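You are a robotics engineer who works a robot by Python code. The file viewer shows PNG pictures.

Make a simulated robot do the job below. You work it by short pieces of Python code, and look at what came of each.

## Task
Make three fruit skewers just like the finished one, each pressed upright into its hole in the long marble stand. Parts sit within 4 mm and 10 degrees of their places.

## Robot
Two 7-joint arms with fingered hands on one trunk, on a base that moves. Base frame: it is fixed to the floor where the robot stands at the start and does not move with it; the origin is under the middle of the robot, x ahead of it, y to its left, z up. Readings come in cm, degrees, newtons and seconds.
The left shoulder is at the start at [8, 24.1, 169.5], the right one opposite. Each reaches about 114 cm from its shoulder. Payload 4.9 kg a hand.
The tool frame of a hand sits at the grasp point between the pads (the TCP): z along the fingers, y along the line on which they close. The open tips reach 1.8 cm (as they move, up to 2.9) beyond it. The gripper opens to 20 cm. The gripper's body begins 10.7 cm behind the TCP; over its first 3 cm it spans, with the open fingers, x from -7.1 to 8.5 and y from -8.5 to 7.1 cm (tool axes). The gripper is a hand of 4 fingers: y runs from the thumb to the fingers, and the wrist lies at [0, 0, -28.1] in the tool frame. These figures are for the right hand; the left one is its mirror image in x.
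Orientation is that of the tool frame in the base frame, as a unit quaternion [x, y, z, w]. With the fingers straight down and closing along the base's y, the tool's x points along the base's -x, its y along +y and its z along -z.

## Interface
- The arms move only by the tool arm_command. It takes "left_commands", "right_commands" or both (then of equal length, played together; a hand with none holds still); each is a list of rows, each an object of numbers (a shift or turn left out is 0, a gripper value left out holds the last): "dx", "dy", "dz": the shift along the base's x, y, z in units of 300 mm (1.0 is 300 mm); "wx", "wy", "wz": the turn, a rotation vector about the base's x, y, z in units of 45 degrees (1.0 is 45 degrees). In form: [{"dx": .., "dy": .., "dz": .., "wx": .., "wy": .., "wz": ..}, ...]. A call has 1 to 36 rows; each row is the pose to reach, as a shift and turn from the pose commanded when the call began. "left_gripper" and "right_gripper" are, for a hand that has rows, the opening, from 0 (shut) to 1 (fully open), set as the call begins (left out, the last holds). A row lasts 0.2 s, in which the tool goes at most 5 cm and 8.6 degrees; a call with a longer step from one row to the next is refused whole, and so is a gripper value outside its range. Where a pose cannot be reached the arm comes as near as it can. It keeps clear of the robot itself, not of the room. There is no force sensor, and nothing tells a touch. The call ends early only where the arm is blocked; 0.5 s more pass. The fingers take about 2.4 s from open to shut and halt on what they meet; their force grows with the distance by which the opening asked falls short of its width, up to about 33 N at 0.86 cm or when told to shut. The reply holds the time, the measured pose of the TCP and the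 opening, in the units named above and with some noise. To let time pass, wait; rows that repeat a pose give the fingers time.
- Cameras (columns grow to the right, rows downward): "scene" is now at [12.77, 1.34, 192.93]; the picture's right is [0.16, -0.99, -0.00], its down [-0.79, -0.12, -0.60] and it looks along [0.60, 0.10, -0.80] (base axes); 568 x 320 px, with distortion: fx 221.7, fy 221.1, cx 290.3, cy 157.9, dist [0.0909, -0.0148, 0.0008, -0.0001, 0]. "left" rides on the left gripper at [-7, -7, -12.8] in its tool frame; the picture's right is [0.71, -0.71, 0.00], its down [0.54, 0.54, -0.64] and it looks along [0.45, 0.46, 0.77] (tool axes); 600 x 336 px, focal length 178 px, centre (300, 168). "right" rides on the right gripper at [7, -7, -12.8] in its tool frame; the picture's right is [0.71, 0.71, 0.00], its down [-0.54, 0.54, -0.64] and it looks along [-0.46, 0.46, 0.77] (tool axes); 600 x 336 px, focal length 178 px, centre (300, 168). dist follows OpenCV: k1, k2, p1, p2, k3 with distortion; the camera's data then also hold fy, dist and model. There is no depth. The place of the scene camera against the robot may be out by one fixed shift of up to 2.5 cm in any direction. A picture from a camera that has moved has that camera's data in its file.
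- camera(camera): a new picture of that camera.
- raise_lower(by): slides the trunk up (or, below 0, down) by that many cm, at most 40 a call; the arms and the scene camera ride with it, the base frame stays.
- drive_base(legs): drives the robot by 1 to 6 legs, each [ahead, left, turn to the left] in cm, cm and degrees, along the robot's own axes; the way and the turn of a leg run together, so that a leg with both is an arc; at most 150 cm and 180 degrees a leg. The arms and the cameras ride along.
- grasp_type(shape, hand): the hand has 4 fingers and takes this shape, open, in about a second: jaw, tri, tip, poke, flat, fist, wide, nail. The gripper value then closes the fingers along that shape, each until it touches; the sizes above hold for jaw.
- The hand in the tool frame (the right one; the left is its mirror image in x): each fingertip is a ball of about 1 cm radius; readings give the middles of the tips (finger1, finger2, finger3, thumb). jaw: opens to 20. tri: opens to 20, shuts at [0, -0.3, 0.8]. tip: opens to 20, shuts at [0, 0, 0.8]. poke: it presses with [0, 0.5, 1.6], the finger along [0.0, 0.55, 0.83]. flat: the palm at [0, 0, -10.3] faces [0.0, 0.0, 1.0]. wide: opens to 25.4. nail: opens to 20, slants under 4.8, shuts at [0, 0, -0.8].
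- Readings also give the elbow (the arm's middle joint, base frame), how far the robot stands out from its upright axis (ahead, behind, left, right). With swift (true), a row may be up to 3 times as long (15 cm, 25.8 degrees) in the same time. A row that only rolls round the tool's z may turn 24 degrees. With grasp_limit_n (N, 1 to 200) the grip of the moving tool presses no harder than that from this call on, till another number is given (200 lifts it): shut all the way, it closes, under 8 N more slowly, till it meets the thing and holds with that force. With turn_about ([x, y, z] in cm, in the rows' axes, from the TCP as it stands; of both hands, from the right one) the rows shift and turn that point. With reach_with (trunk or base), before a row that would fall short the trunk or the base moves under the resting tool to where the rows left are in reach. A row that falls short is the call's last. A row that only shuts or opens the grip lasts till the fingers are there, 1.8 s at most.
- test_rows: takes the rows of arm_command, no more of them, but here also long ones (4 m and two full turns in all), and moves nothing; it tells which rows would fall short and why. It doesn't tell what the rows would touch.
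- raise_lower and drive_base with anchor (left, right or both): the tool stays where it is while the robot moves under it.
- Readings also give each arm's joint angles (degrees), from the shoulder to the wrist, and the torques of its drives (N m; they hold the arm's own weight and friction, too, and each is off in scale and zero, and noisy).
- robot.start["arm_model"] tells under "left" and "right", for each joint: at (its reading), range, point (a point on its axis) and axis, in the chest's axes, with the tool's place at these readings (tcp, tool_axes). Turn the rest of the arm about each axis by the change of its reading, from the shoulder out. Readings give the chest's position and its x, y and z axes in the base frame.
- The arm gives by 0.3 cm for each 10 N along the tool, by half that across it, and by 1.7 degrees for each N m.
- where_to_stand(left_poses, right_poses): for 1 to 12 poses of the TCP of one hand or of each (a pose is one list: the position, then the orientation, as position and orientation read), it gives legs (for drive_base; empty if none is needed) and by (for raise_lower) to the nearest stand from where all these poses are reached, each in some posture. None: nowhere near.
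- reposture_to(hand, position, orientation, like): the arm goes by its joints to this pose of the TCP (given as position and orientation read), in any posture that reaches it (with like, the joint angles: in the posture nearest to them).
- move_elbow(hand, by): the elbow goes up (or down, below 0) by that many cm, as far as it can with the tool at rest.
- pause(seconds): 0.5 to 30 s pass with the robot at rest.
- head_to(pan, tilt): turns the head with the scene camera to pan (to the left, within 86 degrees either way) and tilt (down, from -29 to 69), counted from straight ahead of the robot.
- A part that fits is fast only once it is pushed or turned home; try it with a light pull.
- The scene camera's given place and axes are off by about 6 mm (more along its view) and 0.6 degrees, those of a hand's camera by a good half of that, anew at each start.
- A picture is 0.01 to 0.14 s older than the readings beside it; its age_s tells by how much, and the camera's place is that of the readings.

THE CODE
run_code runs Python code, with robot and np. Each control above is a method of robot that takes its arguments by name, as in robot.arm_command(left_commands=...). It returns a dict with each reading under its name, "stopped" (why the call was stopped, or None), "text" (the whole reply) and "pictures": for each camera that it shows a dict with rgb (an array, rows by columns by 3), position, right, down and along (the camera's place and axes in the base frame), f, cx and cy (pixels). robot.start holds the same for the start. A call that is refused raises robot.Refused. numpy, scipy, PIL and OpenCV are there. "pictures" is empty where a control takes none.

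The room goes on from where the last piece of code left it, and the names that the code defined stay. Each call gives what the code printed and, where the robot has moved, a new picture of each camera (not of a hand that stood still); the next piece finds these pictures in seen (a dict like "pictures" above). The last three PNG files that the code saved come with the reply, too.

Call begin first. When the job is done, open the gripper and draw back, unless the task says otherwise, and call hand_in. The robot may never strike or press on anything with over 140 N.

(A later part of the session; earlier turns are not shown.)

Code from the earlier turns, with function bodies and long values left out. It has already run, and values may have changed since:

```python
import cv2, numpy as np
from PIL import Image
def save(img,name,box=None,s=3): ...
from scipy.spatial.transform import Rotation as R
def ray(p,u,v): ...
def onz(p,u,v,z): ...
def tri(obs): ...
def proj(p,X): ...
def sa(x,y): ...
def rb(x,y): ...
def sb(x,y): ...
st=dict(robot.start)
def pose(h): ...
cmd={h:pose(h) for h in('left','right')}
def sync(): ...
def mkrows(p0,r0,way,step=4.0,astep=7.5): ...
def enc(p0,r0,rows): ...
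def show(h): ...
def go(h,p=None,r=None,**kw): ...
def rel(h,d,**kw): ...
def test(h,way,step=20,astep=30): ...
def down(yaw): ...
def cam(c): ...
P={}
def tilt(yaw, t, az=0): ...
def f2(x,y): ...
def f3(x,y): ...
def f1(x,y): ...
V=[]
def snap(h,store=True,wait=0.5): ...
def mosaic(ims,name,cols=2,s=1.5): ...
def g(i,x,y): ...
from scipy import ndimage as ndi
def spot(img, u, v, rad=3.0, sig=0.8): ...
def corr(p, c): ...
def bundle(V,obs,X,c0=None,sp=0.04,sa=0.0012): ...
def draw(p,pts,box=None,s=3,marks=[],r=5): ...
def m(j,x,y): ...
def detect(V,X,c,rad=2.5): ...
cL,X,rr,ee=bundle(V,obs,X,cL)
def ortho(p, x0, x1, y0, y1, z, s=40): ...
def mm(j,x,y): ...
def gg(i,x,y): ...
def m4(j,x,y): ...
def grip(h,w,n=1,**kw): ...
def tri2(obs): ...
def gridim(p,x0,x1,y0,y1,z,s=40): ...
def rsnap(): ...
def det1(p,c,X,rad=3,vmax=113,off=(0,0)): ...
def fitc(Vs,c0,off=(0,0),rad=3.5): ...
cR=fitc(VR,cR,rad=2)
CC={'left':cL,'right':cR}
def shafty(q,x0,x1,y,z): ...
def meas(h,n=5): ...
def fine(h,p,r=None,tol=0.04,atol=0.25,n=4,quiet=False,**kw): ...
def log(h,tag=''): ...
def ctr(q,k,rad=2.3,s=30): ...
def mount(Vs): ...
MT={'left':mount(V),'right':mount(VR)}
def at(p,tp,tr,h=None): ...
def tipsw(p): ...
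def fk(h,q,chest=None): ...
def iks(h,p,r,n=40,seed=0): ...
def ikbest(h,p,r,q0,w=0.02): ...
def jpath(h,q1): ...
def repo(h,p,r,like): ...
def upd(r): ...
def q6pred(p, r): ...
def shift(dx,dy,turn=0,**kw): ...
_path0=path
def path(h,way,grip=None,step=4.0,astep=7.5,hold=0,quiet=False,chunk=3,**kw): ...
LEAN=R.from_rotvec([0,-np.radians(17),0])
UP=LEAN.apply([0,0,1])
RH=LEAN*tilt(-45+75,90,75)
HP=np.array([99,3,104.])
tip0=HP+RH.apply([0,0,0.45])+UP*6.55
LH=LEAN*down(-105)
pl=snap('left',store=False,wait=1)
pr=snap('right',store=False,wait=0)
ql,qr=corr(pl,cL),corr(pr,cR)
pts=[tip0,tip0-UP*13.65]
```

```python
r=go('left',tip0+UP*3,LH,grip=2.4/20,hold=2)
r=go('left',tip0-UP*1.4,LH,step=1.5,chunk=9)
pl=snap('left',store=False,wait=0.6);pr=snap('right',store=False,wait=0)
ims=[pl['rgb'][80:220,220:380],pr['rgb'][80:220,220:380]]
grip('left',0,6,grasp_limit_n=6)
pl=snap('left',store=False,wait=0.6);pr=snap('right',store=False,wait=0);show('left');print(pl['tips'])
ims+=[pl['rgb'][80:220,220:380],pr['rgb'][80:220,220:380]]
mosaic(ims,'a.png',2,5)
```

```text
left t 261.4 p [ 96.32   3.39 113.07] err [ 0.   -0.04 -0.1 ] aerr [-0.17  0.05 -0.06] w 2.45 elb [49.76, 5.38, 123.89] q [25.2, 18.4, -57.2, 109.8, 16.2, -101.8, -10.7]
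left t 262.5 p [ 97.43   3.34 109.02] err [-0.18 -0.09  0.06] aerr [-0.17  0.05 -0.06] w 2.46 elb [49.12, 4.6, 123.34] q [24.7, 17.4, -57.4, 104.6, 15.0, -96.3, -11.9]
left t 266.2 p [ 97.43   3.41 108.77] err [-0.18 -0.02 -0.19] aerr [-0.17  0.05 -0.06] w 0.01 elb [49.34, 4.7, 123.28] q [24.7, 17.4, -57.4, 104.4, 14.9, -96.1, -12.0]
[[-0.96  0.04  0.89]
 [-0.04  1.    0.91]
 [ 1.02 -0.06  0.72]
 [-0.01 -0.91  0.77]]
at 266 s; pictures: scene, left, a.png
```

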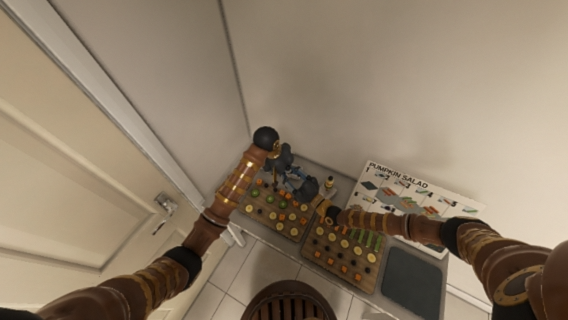

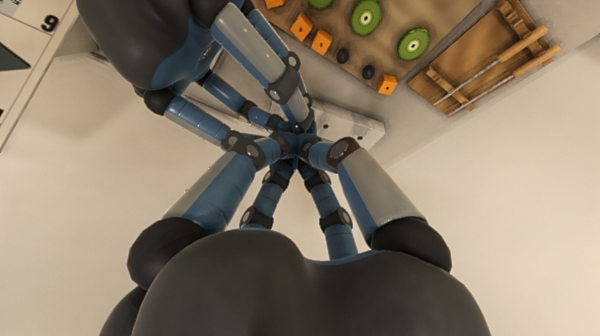

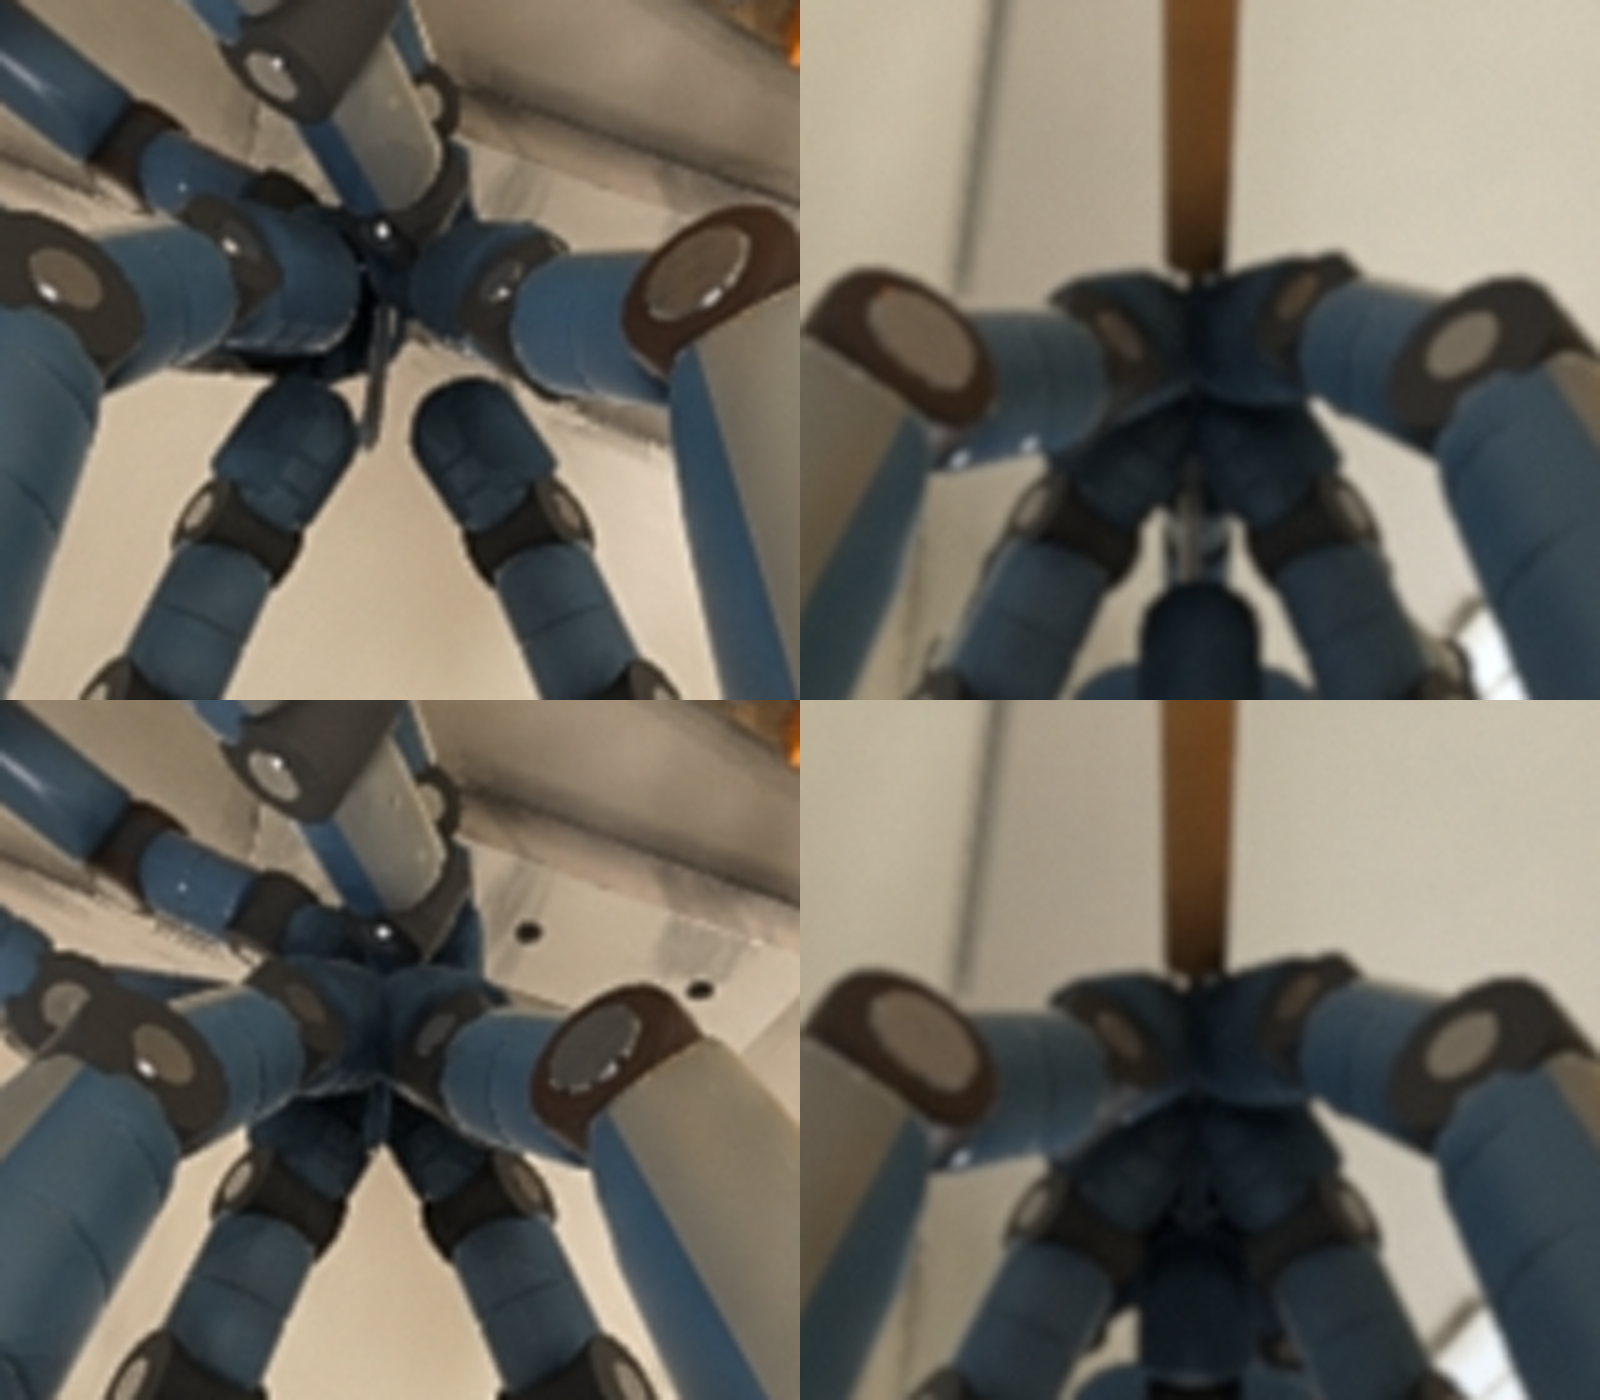

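```python
grip('right',2.0,3)
pl=snap('left',store=False,wait=0.6);pr=snap('right',store=False,wait=0)
ims=[pl['rgb'][60:220,220:380],pr['rgb'][60:220,220:380]]
grip('right',4.0,3)
pl=snap('left',store=False,wait=0.6);pr=snap('right',store=False,wait=0);show('left');print(pl['tips'])
ims+=[pl['rgb'][60:220,220:380],pr['rgb'][60:220,220:380]]
mosaic(ims,'a.png',2,4)
```

```text
left t 270.2 p [ 97.41   3.42 108.81] err [-0.2  -0.01 -0.15] aerr [-0.17  0.05 -0.06] w 0.01 elb [49.34, 4.7, 123.28] q [24.8, 17.4, -57.4, 104.5, 14.9, -96.1, -12.0]
[[-0.96  0.04  0.89]
 [-0.04  1.    0.91]
 [ 1.02 -0.06  0.72]
 [-0.01 -0.91  0.77]]
at 270 s; pictures: scene, right, a.png
```

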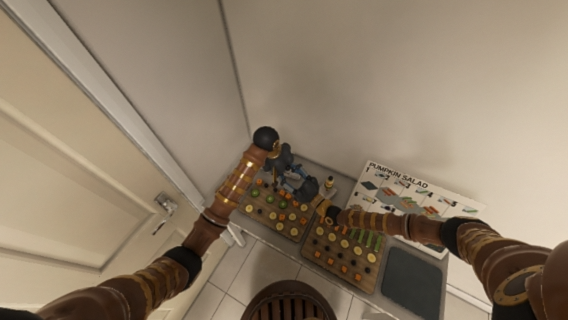

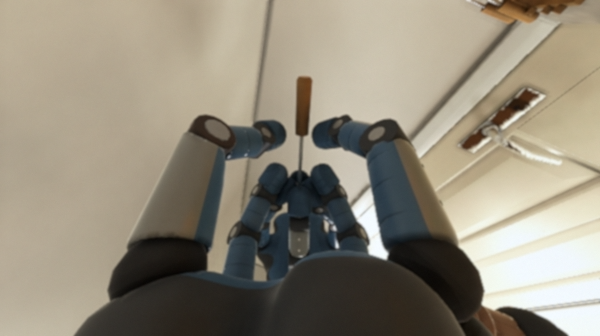

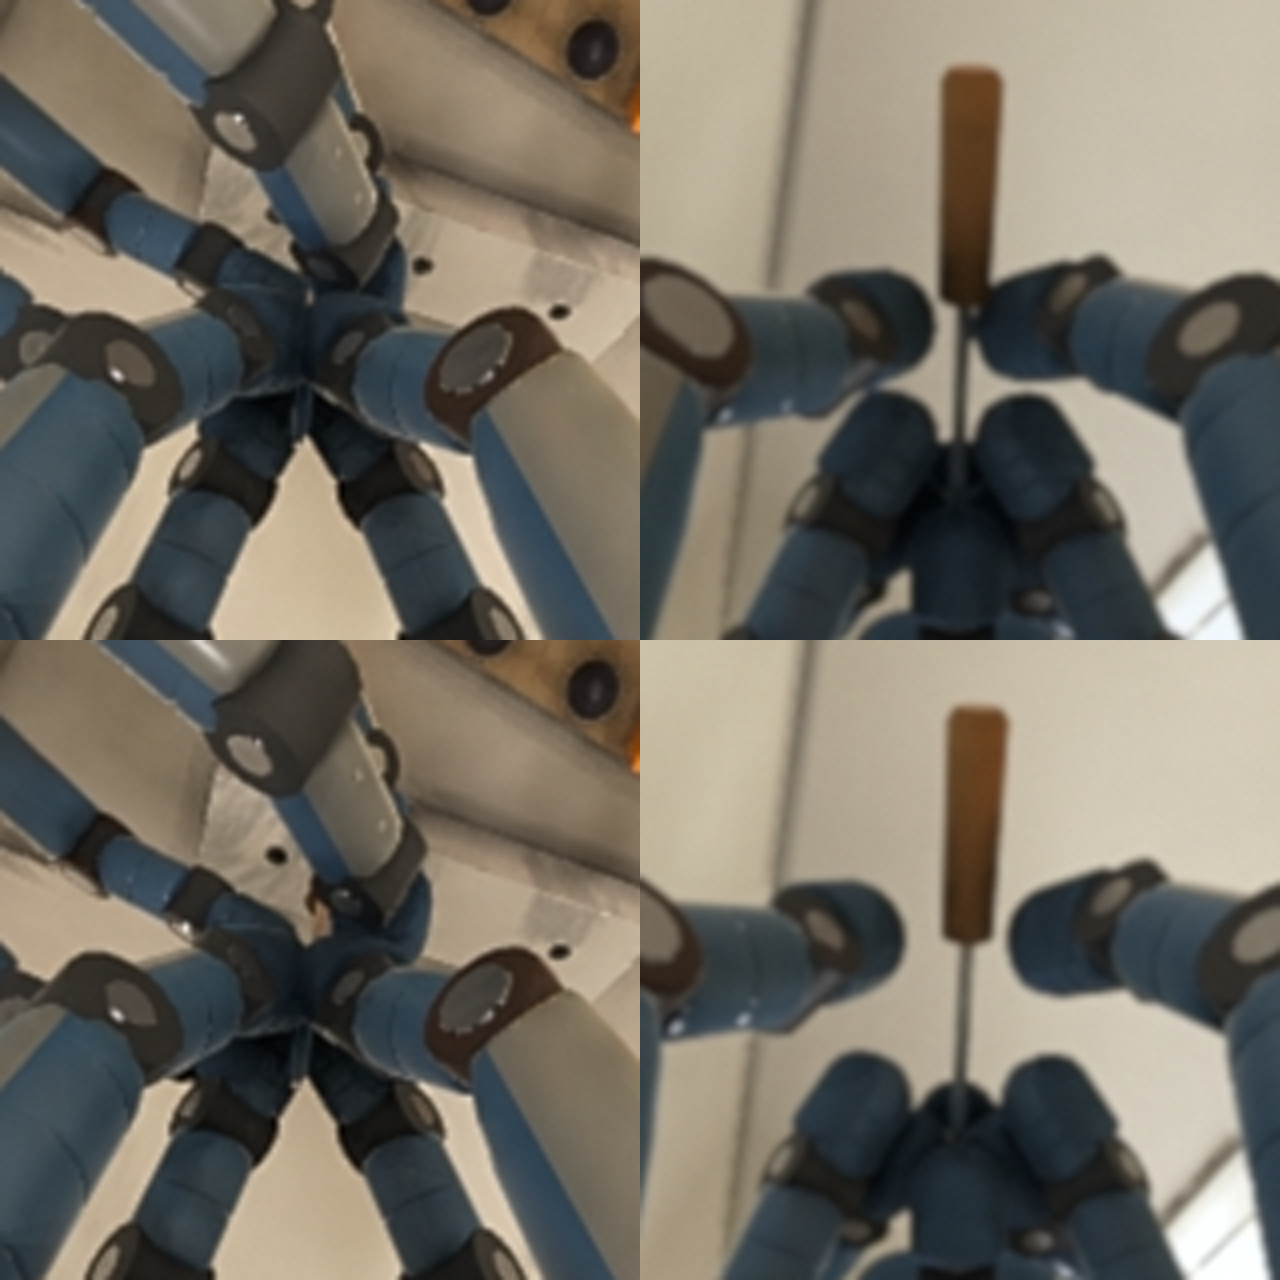

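```python
r=rel('right',-8*RH.apply([0,0,1]),step=2)
LV=down(-140)
r=go('left',[X['H3'][0]-1,X['H3'][1]-1,104.5],LV,step=2.5,astep=5,chunk=4)
def obs_pose(H,az,dist=8.5,z=95.5,t=40):
    a=np.radians(az);return np.array([H[0]-dist*np.cos(a),H[1]-dist*np.sin(a),z]),tilt(-45+az,t,az)
op,orr=obs_pose(X['H3'],80)
print(op,ikbest('right',op,orr,st['right_joint angles']).round(0))
test('right',[(op+[0,-6,4],orr),(op,orr)])
```

```text
right t 271.6 p [ 96.99  -4.7  103.74] err [-0.03  0.03  0.35] aerr [ 0.08  0.01 -0.03] w 4.0 elb [92.18, -60.75, 131.62] q [66.7, 45.8, -145.6, 84.0, -116.1, -50.7, 95.4]
left t 274.3 p [104.87  19.68 104.55] err [-0.09 -0.26  0.05] aerr [-0.15  0.07  0.13] w 0.01 elb [63.06, 16.05, 135.84] q [14.0, 45.7, -56.1, 61.2, 36.7, -90.7, -51.7]
[104.48  12.57  95.5 ] [  35.   46. -104.   76.   37.  -31.  -29.   97.  -43.  133.   43.    0.]
every row is in reach
right fingertips at the last pose, as now bent (base frame): [[102.2, 11.9, 93.8], [102.7, 15.0, 96.5], [106.8, 14.2, 96.4], [106.3, 11.1, 93.7]]
at 274 s; pictures: scene, right, left
```

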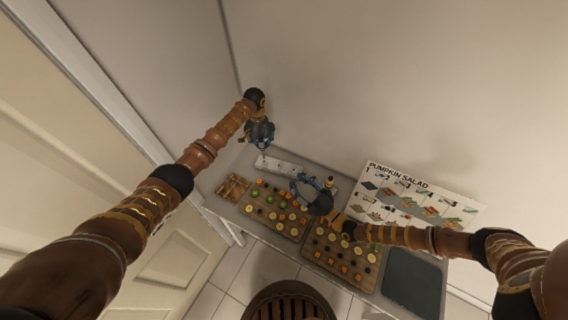

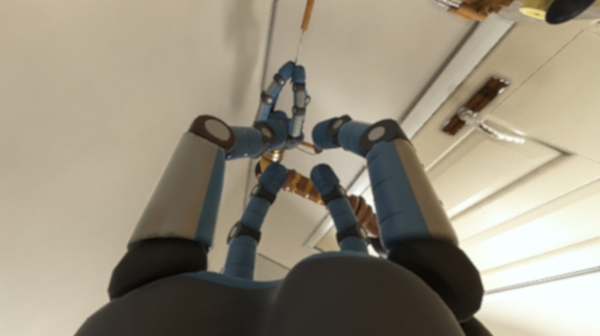

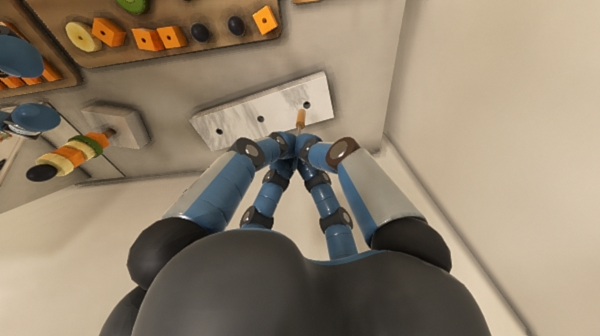

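```python
op,orr=obs_pose(X['H3'],80,12,95.5)
r=path('right',[([100,0,102],tilt(-45+78,60,78)),(op,orr)],step=3,astep=6,grip=9/20)
r=upd(robot.raise_lower(by=-5,anchor='both'));upd(robot.pause(seconds=1));show('left');show('right')
r=go('left',[X['H3'][0],X['H3'][1],103],LV)
pl=snap('left',store=False,wait=1.5);pr=snap('right',store=False,wait=0)
ql,qr=corr(pl,cL),corr(pr,cR)
pts=[X['H3'],X['H2'],pl['tp']-[0,0,12.25]]
mosaic([draw(ql,pts,(240,70,360,170),7),draw(qr,pts,(240,100,360,200),7)],'a.png',2,1)
```

```text
right t 277.2 p [103.79   8.81  95.78] err [-0.09 -0.31  0.28] aerr [0.09 0.2  0.25] w 9.0 elb [106.13, -34.94, 149.57] q [22.3, 73.0, -138.8, 83.0, -2.8, -20.2, 53.6]
left t 279.8 p [104.97  19.73 104.54] err [ 0.01 -0.21  0.04] aerr [-0.22 -0.08  0.24] w 0.01 elb [63.16, 17.13, 131.78] q [15.9, 47.2, -56.5, 67.3, 38.1, -96.2, -49.5]
right t 279.8 p [103.89   9.09  95.77] err [ 0.01 -0.03  0.27] aerr [0.   0.2  0.13] w 9.0 elb [107.36, -34.58, 149.23] q [21.9, 79.9, -140.1, 90.1, -0.3, -22.3, 56.1]
left t 281.1 p [106.17  20.86 102.98] err [ 0.21 -0.08 -0.02] aerr [-0.22 -0.08  0.24] w 0.01 elb [64.4, 16.98, 132.46] q [13.8, 48.4, -55.9, 61.7, 38.4, -93.0, -51.3]
at 283 s; pictures: scene, right, left, a.png
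```

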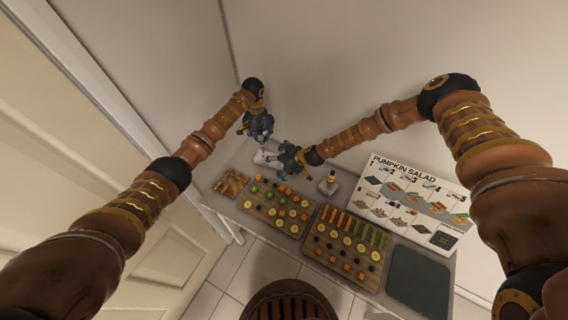

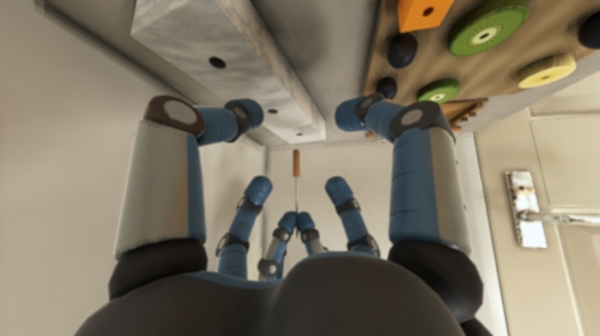

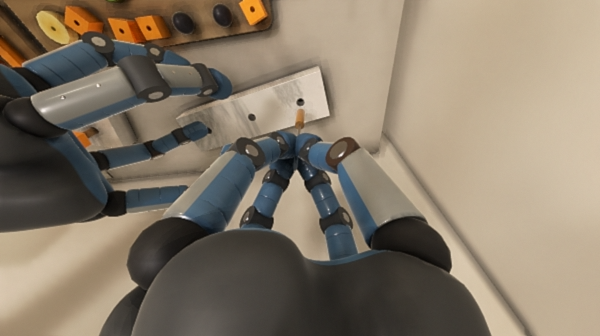

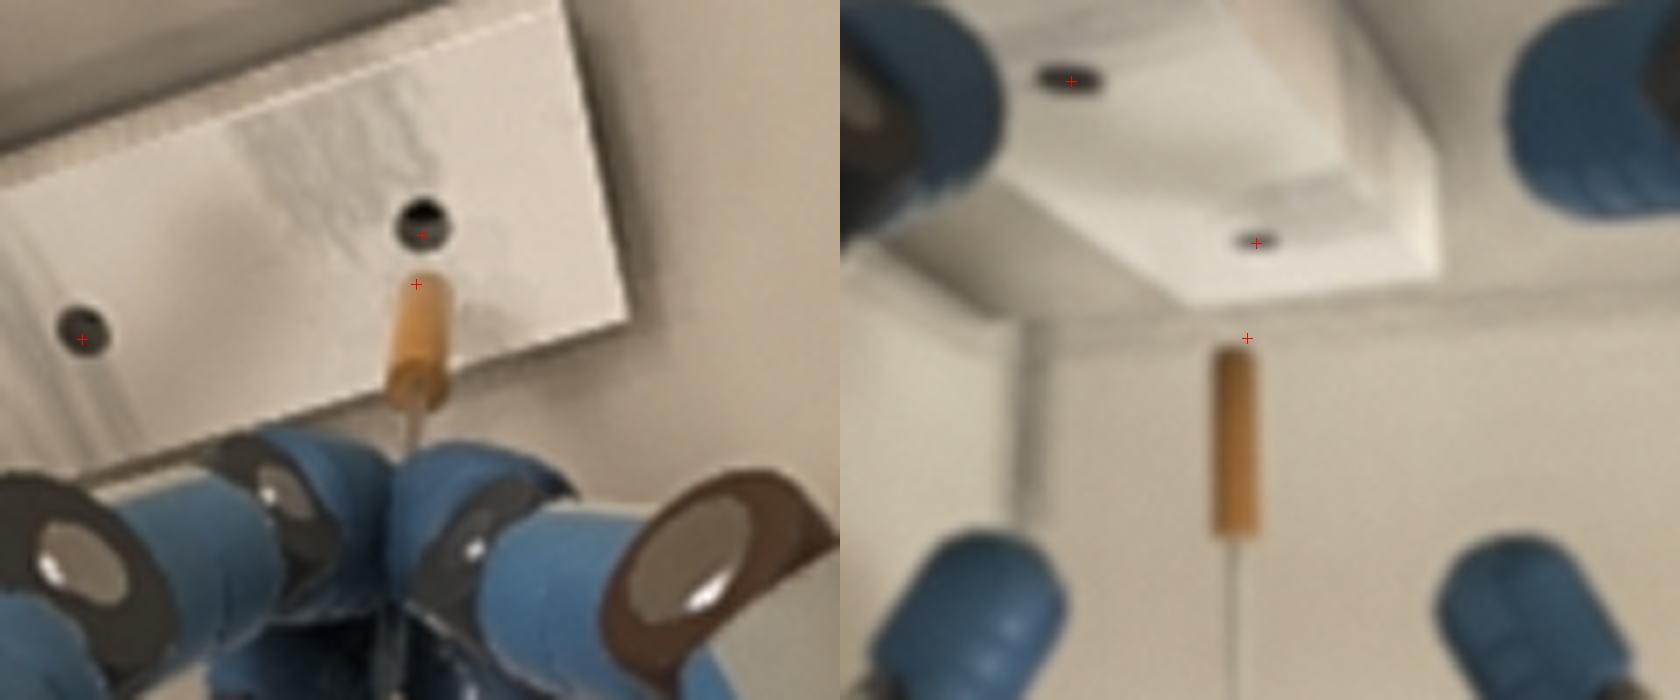

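```python
def samp(q,pts):
    uv=proj(q,pts.reshape(-1,3)).astype(np.float32).reshape(pts.shape[:-1]+(2,))
    return cv2.remap(q['rgb'],uv[...,0],uv[...,1],cv2.INTER_CUBIC).astype(float)
def vplane(q,c,z0,z1,hw=2.0,s=40):
    # picture on the vertical plane through c that faces the camera; columns along n, rows from z1 down to z0
    d=c[:2]-q['position'][:2];d/=np.linalg.norm(d);n=np.array([d[1],-d[0],0])
    a=(np.arange(int(2*hw*s))+.5)/s-hw;z=z1-(np.arange(int((z1-z0)*s))+.5)/s
    pts=np.array([c[0],c[1],0])+a[None,:,None]*n+z[:,None,None]*np.array([0,0,1.])
    return samp(q,pts),a,z,n
def holeoff(q,H,rad=1.1):
    s=30;im=ortho(q,H[0]-rad,H[0]+rad,H[1]-rad,H[1]+rad,H[2],s).astype(float).mean(2)
    bg=np.percentile(im,80);lo=np.percentile(im,15);w=np.clip((bg-im)/(bg-lo)-0.35,0,0.3)
    lab,n=ndi.label(w>0);w=w*(lab==lab[np.unravel_index(ndi.gaussian_filter(im,5).argmin(),im.shape)])
    ii,jj=np.mgrid[:w.shape[0],:w.shape[1]]
    return np.array([rad-((w*ii).sum()/w.sum()+.5)/s,rad-((w*jj).sum()/w.sum()+.5)/s,0])
def anchor(q,H):
    q=dict(q);e=holeoff(q,H);q['position']=q['position']-e;return q,e
def handle_line(q,H,z0,z1):
    im,a,z,n=vplane(q,H,z0,z1);sat=(im[...,0]-im[...,2])/(im[...,0]+5)
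    cs=[]
    for row in sat:
        lo=np.percentile(row,25);w=np.clip((row-lo)/(row.max()-lo)-0.4,0,0.2);cs.append((w*a).sum()/w.sum())
    k=np.polyfit(z,cs,1);return k,n
def stick_off(ql,qr,H,zb,dbg=False):
    A=[];b=[];b2=[]
    for q,(za,zc) in ((ql,(zb+1.0,zb+3.0)),(qr,(zb+0.6,zb+4.0))):
        k,n=handle_line(q,H,za,zc);A.append(n[:2]);b.append(np.polyval(k,zb+1.0));b2.append(k[0])
    return np.linalg.solve(A,b),np.degrees(np.linalg.solve(A,b2))
H=X['H3']
ql,eL=anchor(corr(pl,cL),H);qr,eR=anchor(corr(pr,cR),H);print(eL,eR)
print(stick_off(ql,qr,H,90.9))
Image.fromarray(np.hstack([vplane(q,H,87,104,2,40)[0].astype(np.uint8) for q in (ql,qr)])).save('a.png')
im,a,z,n=vplane(qr,H,89,97);sat=((im[...,0]-im[...,2])/(im[...,0]+5)).max(1);zz=z[sat>(sat.max()+sat.min())/2];print(zz.min(),zz.max())
```

```text
[-0.21  0.02  0.  ] [-0.14 -0.26  0.  ]
(array([0.59, 0.03]), array([-0.94, -1.7 ]))
91.0625 95.4125
at 283 s; pictures: a.png
```

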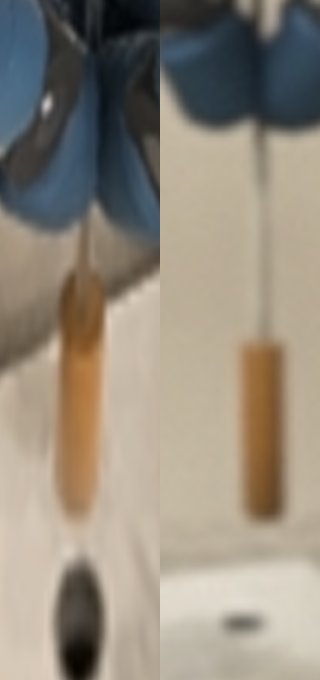

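```python
def tool_from_cam(q,h):
    # tool pose implied by a corrected camera
    c=CC[h];M2=np.stack([q['right'],q['down'],q['along']],1);M=M2@R.from_rotvec(c[:3]).as_matrix().T
    tr=R.from_matrix(M)*MT0[h][1].inv();return q['position']-M@c[3:6]-tr.apply(MT0[h][0]),tr
MT0={'left':(np.array([-7.,-7,-12.8]),MT['left'][1]),'right':(np.array([7.,-7,-12.8]),MT['right'][1])}
def look_stick(H,zb,name='a.png'):
    global pl,pr,ql,qr
    pl=snap('left',store=False,wait=1.0);pr=snap('right',store=False,wait=0)
    ql,qr=corr(pl,cL),corr(pr,cR)
    return ql,qr
def eval_stick(H,zb,useL=True):
    global ql,qr
    ql,qr=look_stick(H,zb)
    # anchor on a free neighbour hole when the own one is covered
    ql,eL=anchor(ql,X[REF[0]]);qr,eR=anchor(qr,X[REF[1]])
    o,t=stick_off(ql,qr,H,zb);tp,tr=tool_from_cam(ql,'left');gp=tp+tr.apply([0,0,0.8])
    im,a,z,n=vplane(qr,H,zb-1,zb+6.5);sat=((im[...,0]-im[...,2])/(im[...,0]+5))[:,50:110].max(1);zz=z[sat>(sat.max()+sat.min())/2]
    print('anch',eL[:2],eR[:2],'handle off',o,'tilt',t,'grip off',gp[:2]-H[:2],'gz',round(gp[2],2),'handle z',round(zz.min(),2),round(zz.max(),2))
    mosaic([draw(ql,[H],(255,80,345,150),8),draw(qr,[H],(255,115,345,185),8)],'a.png',2,1)
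    return o,t,gp[:2]-H[:2]
REF=['H3','H3']
r=rel('left',[-0.59,-0.03,-1.6],step=1);o,t,gp=eval_stick(H,89.4)
REF=['H2','H3'];o,t,gp=eval_stick(H,89.4)
```

```text
left t 283.4 p [105.43  20.63 101.24] err [ 0.06 -0.28 -0.16] aerr [-0.22 -0.08  0.24] w 0.01 elb [63.5, 16.21, 131.77] q [14.4, 47.1, -56.3, 61.7, 37.6, -91.8, -51.7]
anch [0.24 0.05] [-0.07 -0.21] handle off [-0.19 -0.14] tilt [-1.31 -2.47] grip off [-0.88 -0.37] gz 100.48 handle z 89.46 93.74
anch [-0.06  0.04] [-0.07 -0.22] handle off [-0.19 -0.1 ] tilt [-1.36 -1.6 ] grip off [-0.57 -0.36] gz 100.48 handle z 89.44 93.74
at 285 s; pictures: scene, left, a.png
```

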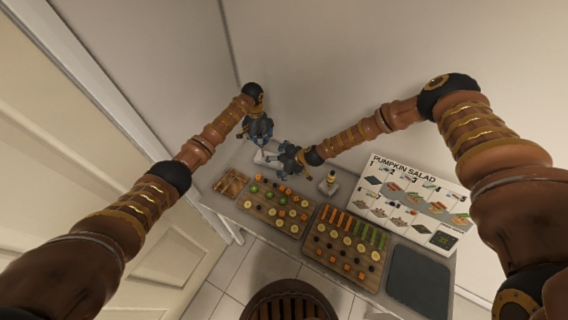

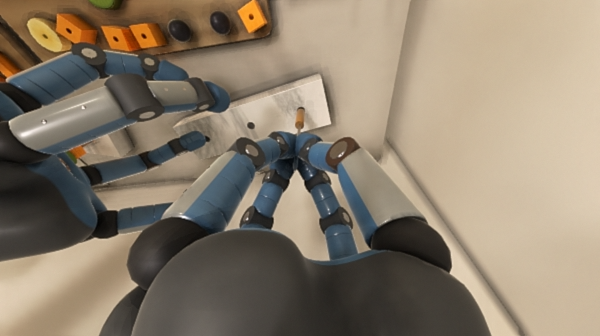

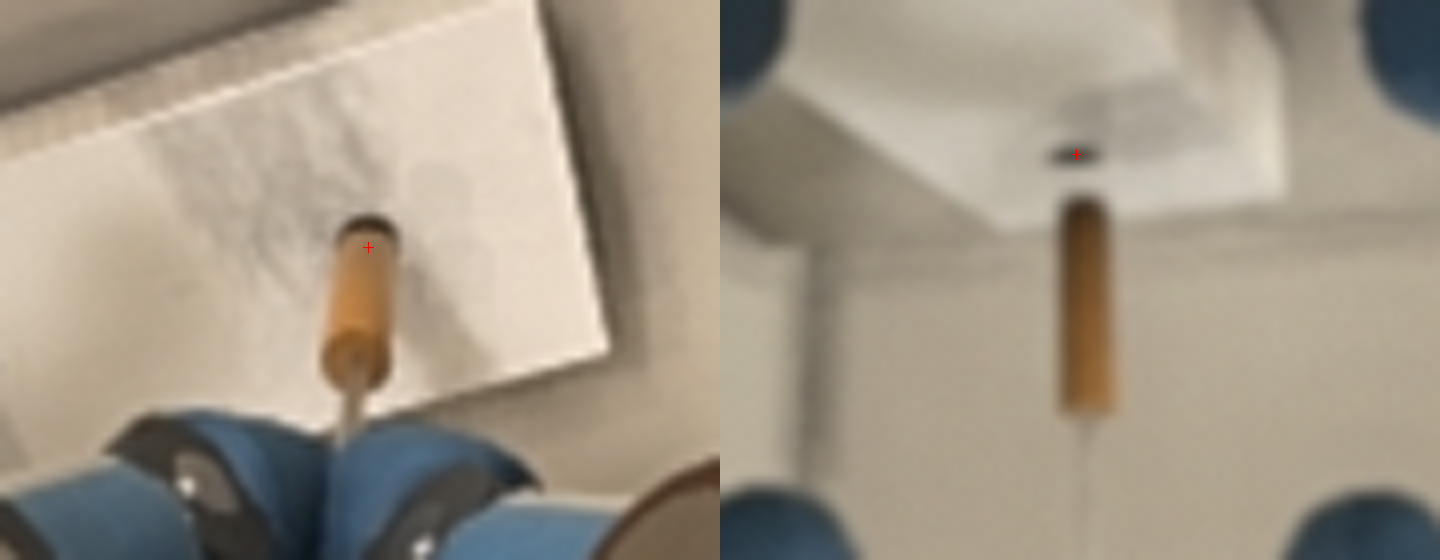

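```python
def straighten(o,t,dz=0,L=12.0,gain=1.0):
    d=np.r_[np.radians(t)*gain,1];rv=np.cross(d,[0,0,1]);Q=R.from_rotvec(rv)
    arm=d*L;ob=o-np.radians(t)*1.0
    return go('left',cmd['left'][0]+Q.apply(arm)-arm+np.r_[-ob,dz],Q*cmd['left'][1],hold=1)
r=straighten(o,np.array([-1.4,-1.6]),-0.4);o,t,gp=eval_stick(H,89.0)
```

```text
left t 286.2 p [105.96  21.02 100.95] err [ 0.13 -0.3  -0.06] aerr [-0.06 -0.17  0.14] w 0.01 elb [64.87, 16.66, 132.51] q [12.5, 48.7, -55.2, 57.1, 39.5, -91.2, -53.4]
anch [-0.01 -0.05] [0.03 0.05] handle off [-0.01  0.09] tilt [ 0.09 -0.14] grip off [-0.19  0.04] gz 100.12 handle z 89.01 93.36
at 287 s; pictures: scene, left, a.png
```

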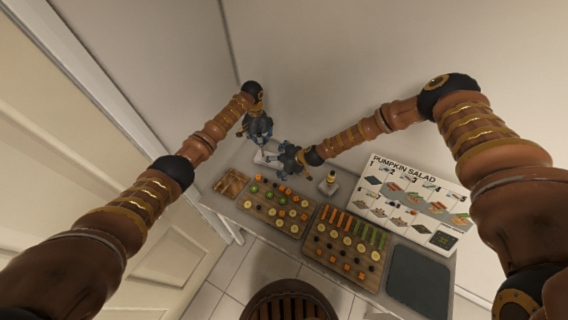

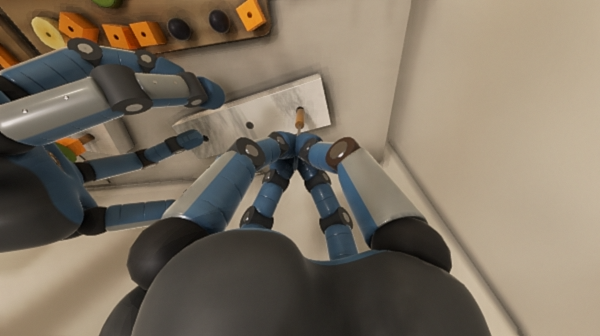

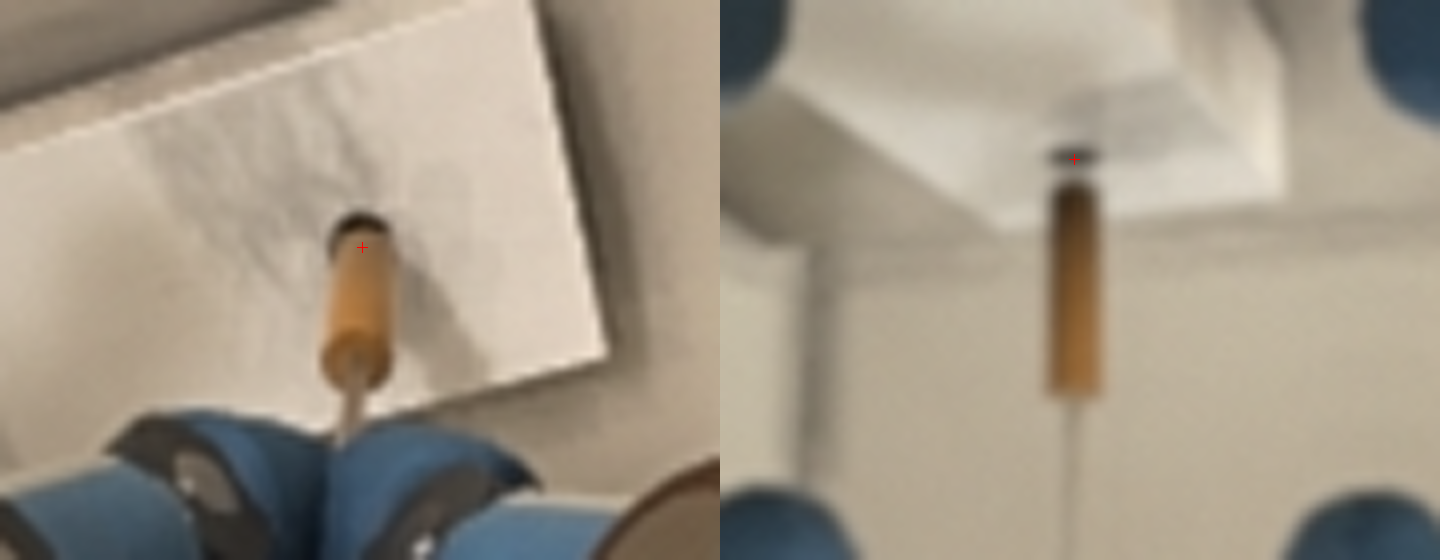

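```python
def handle_top(qr,H):
    im,a,z,n=vplane(qr,H,89.2,96);sat=((im[...,0]-im[...,2])/(im[...,0]+5))[:,50:110].max(1);zz=z[sat>(sat.max()+sat.min())/2];return round(zz.max(),2)
def chk(H):
    global pl,pr,ql,qr
    pl=snap('left',store=False,wait=0.6);pr=snap('right',store=False,wait=0);ql,qr=corr(pl,cL),corr(pr,cR)
    print('tcp',pl['tp'],'cmd',cmd['left'][0],'handle top',handle_top(qr,H),'tq',st['left_joint torques'])
chk(H)
r=rel('left',[0,-0.07,-1.0],step=0.3,chunk=9,quiet=True);chk(H)
r=rel('left',[0,0,-0.6],step=0.3,chunk=9,quiet=True);chk(H)
mosaic([draw(ql,[H],(255,80,345,170),8),draw(qr,[H],(255,115,345,205),8)],'a.png',2,1)
```

```text
tcp [105.93  21.03 100.93] cmd [105.83  21.32 101.01] handle top 93.34 tq [-0.53, 35.93, 7.51, 9.52, 0.06, -0.07, -0.1]
tcp [105.88  21.14  99.87] cmd [105.83  21.25 100.01] handle top 92.24 tq [-0.55, 36.11, 7.31, 10.09, 0.05, -0.11, -0.03]
tcp [105.87  21.19  99.26] cmd [105.83  21.25  99.41] handle top 91.66 tq [-0.26, 35.72, 7.02, 10.0, -0.01, -0.2, -0.05]
at 291 s; pictures: scene, left, a.png
```

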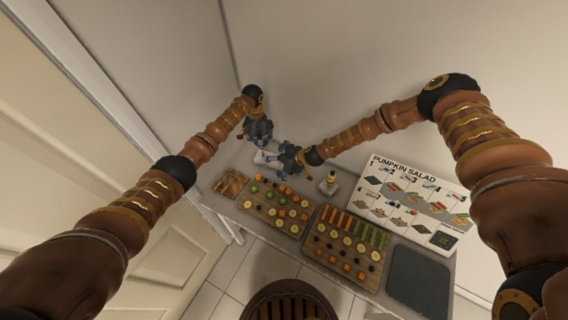

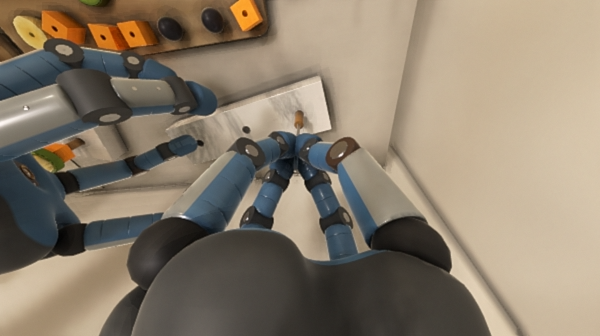

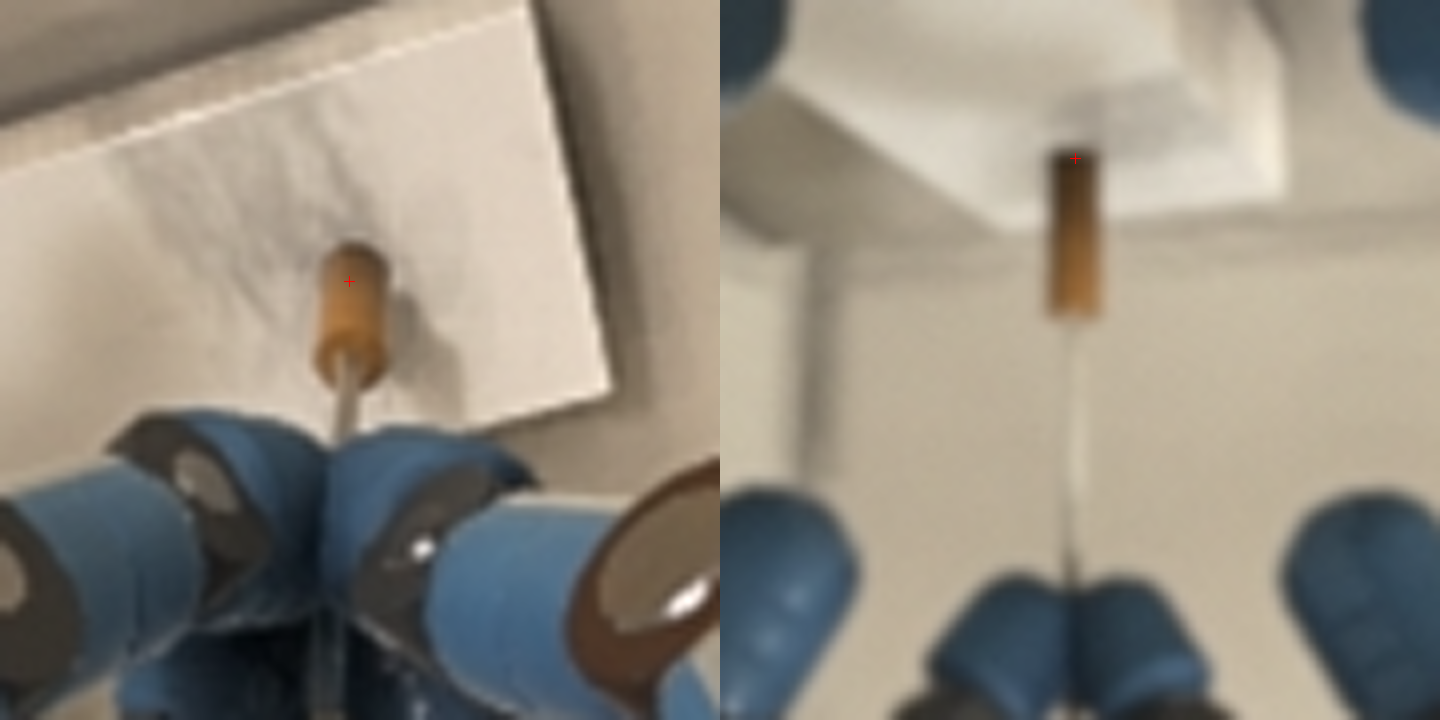

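```python
for d in (0.4,0.4,0.3,0.3):
    r=rel('left',[0,0,-d],step=0.3,chunk=9,quiet=True);chk(H)
mosaic([draw(ql,[H],(255,80,345,170),8),draw(qr,[H],(255,115,345,205),8)],'a.png',2,1)
```

```text
tcp [105.91  21.02  99.03] cmd [105.83  21.25  99.01] handle top 91.46 tq [-0.23, 35.37, 6.91, 10.01, 0.1, -0.05, -0.06]
tcp [105.81  21.06  98.56] cmd [105.83  21.25  98.61] handle top 91.04 tq [-0.06, 35.55, 6.6, 9.82, 0.01, -0.18, -0.09]
tcp [105.83  21.11  98.42] cmd [105.83  21.25  98.31] handle top 90.84 tq [-0.32, 35.82, 6.98, 9.83, 0.08, -0.11, -0.06]
tcp [105.82  21.02  98.21] cmd [105.83  21.25  98.01] handle top 90.81 tq [-0.2, 32.87, 6.44, 8.44, 0.11, -0.33, -0.06]
at 296 s; pictures: scene, left, a.png
```

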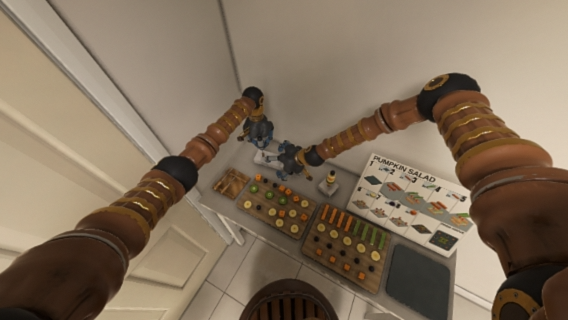

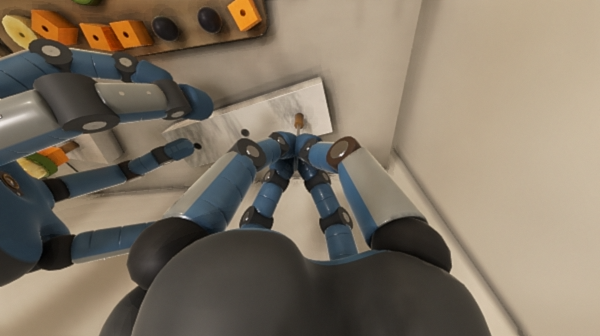

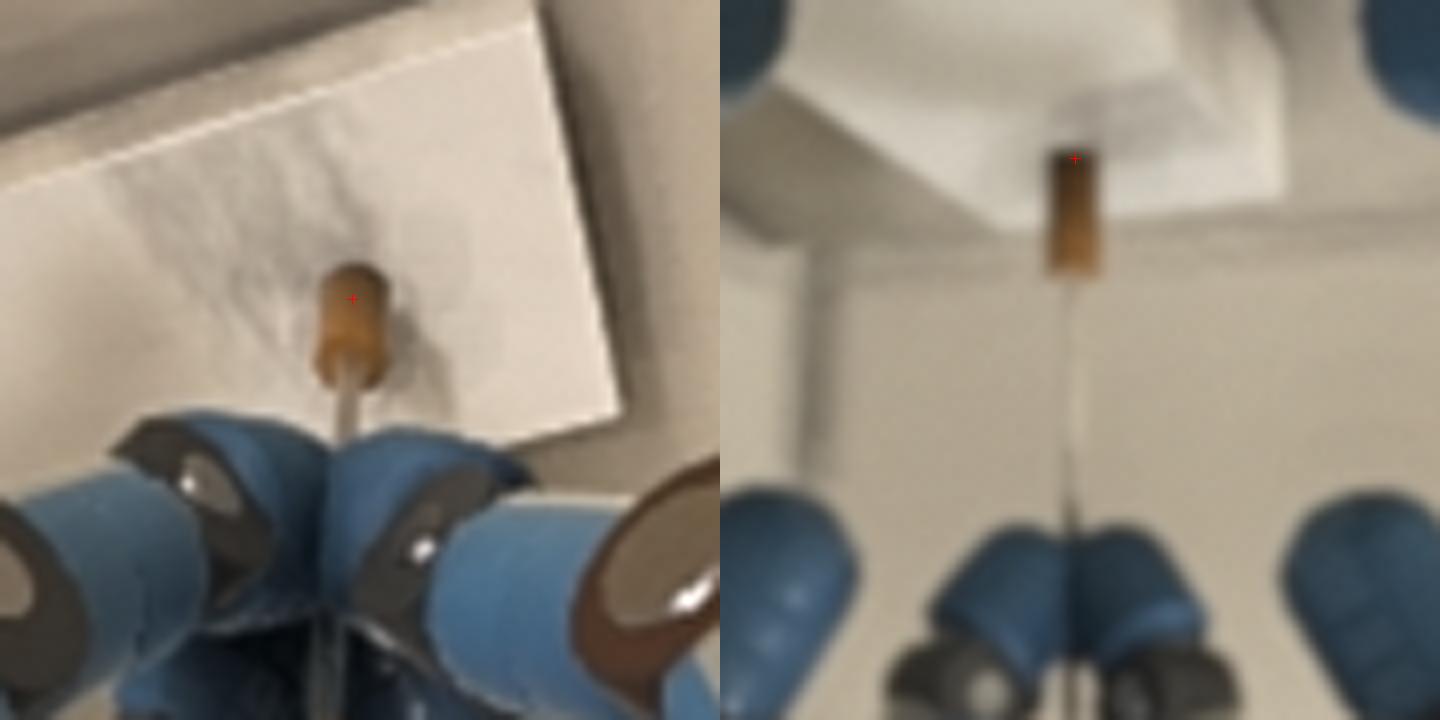

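```python
for d in (-0.3,-0.3,0.6,0.3,0.3):
    r=rel('left',[0,0,d],step=0.3,chunk=9,quiet=True);chk(H)
M0=np.array([107.82,-15.7,88.37])
ims=[]
for q in (corr(P['l2'],cL),corr(V[13],cL),corr(V[17],cL)):
    im=vplane(q,M0,86,103,3,40)[0].clip(0,255).astype(np.uint8).copy()
    for z in range(87,103): cv2.line(im,(0,int((103-z)*40)),(25,int((103-z)*40)),(255,0,0),1);cv2.putText(im,str(z),(27,int((103-z)*40)+4),0,0.4,(255,0,0))
    ims.append(im)
Image.fromarray(np.hstack(ims)).save('a.png')
```

```text
tcp [106.04  21.11  98.22] cmd [105.83  21.25  97.71] handle top 90.84 tq [-0.12, 30.14, 5.14, 6.66, -0.22, 0.11, -0.08]
tcp [105.97  21.1   97.96] cmd [105.83  21.25  97.41] handle top 90.91 tq [-0.49, 28.2, 4.73, 6.91, 0.08, 0.17, -0.08]
tcp [105.91  21.11  98.04] cmd [105.83  21.25  98.01] handle top 90.86 tq [0.1, 33.14, 6.19, 8.71, -0.06, -0.27, -0.08]
tcp [105.71  21.09  98.32] cmd [105.83  21.25  98.31] handle top 90.84 tq [-0.14, 38.58, 7.81, 10.62, 0.04, -0.47, -0.08]
tcp [105.78  21.16  98.65] cmd [105.83  21.25  98.61] handle top 91.26 tq [-0.55, 35.84, 6.9, 9.4, 0.14, -0.02, -0.11]
at 303 s; pictures: scene, left, a.png
```

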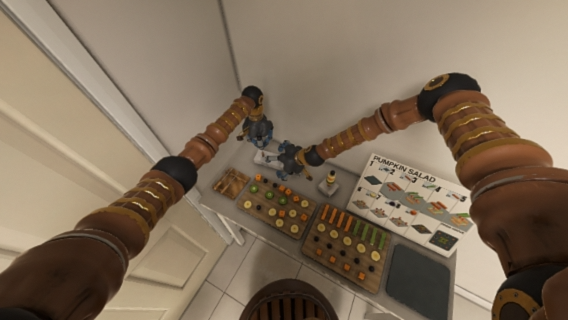

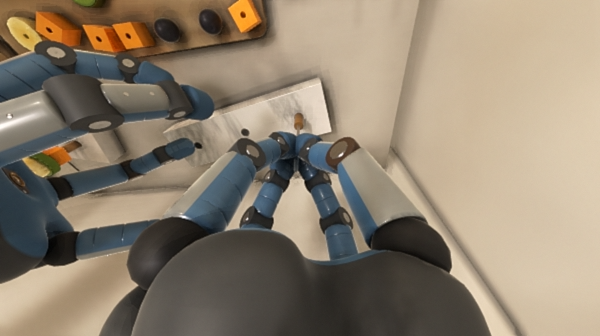

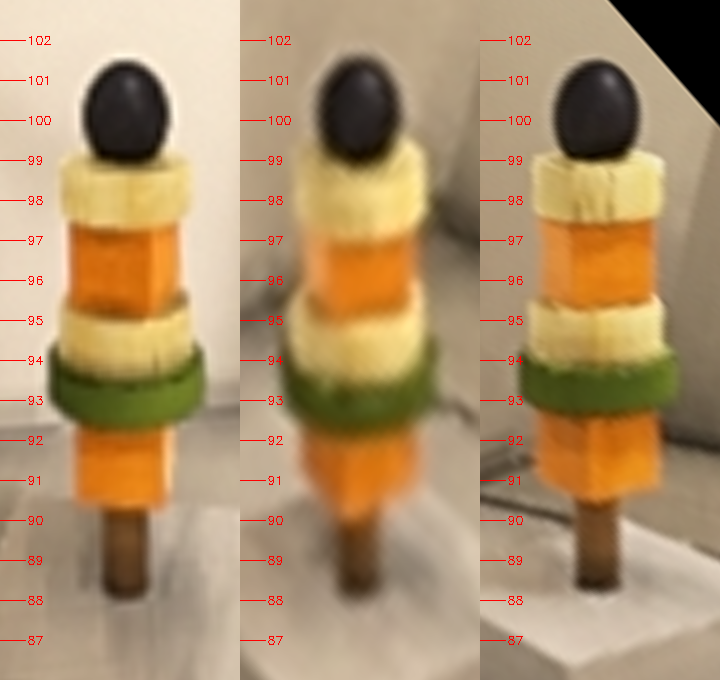

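```python
for d in (-0.6,-0.5,0.6,0.15):
    r=rel('left',[0,0,d],step=0.3,chunk=9,quiet=True);chk(H)
r=rel('left',[0,0,-0.3],step=0.3,chunk=9,quiet=True);chk(H)
grip('left',3.0,4);chk(H)
mosaic([draw(ql,[H],(255,80,345,190),7),draw(qr,[H],(255,115,345,225),7)],'a.png',2,1)
```

```text
tcp [105.96  21.05  97.96] cmd [105.83  21.25  98.01] handle top 90.84 tq [-0.11, 32.59, 5.83, 9.47, 0.14, -0.44, -0.11]
tcp [105.86  21.05  98.04] cmd [105.83  21.25  97.51] handle top 90.91 tq [-0.11, 29.18, 4.91, 6.48, 0.01, -0.29, -0.12]
tcp [105.79  21.03  98.14] cmd [105.83  21.25  98.11] handle top 90.81 tq [-1.39, 36.31, 7.13, 10.05, 0.39, -0.09, -0.08]
tcp [105.87  20.98  98.18] cmd [105.83  21.25  98.26] handle top 90.84 tq [-0.49, 38.44, 7.47, 11.43, 0.34, -0.44, -0.07]
tcp [105.91  20.98  98.07] cmd [105.83  21.25  97.96] handle top 90.86 tq [-1.04, 33.45, 6.38, 9.72, 0.51, 0.04, -0.1]
tcp [105.93  21.    97.98] cmd [105.83  21.25  97.96] handle top 90.79 tq [-0.31, 35.36, 6.83, 9.86, 0.06, -0.1, -0.12]
at 313 s; pictures: scene, left, a.png
```

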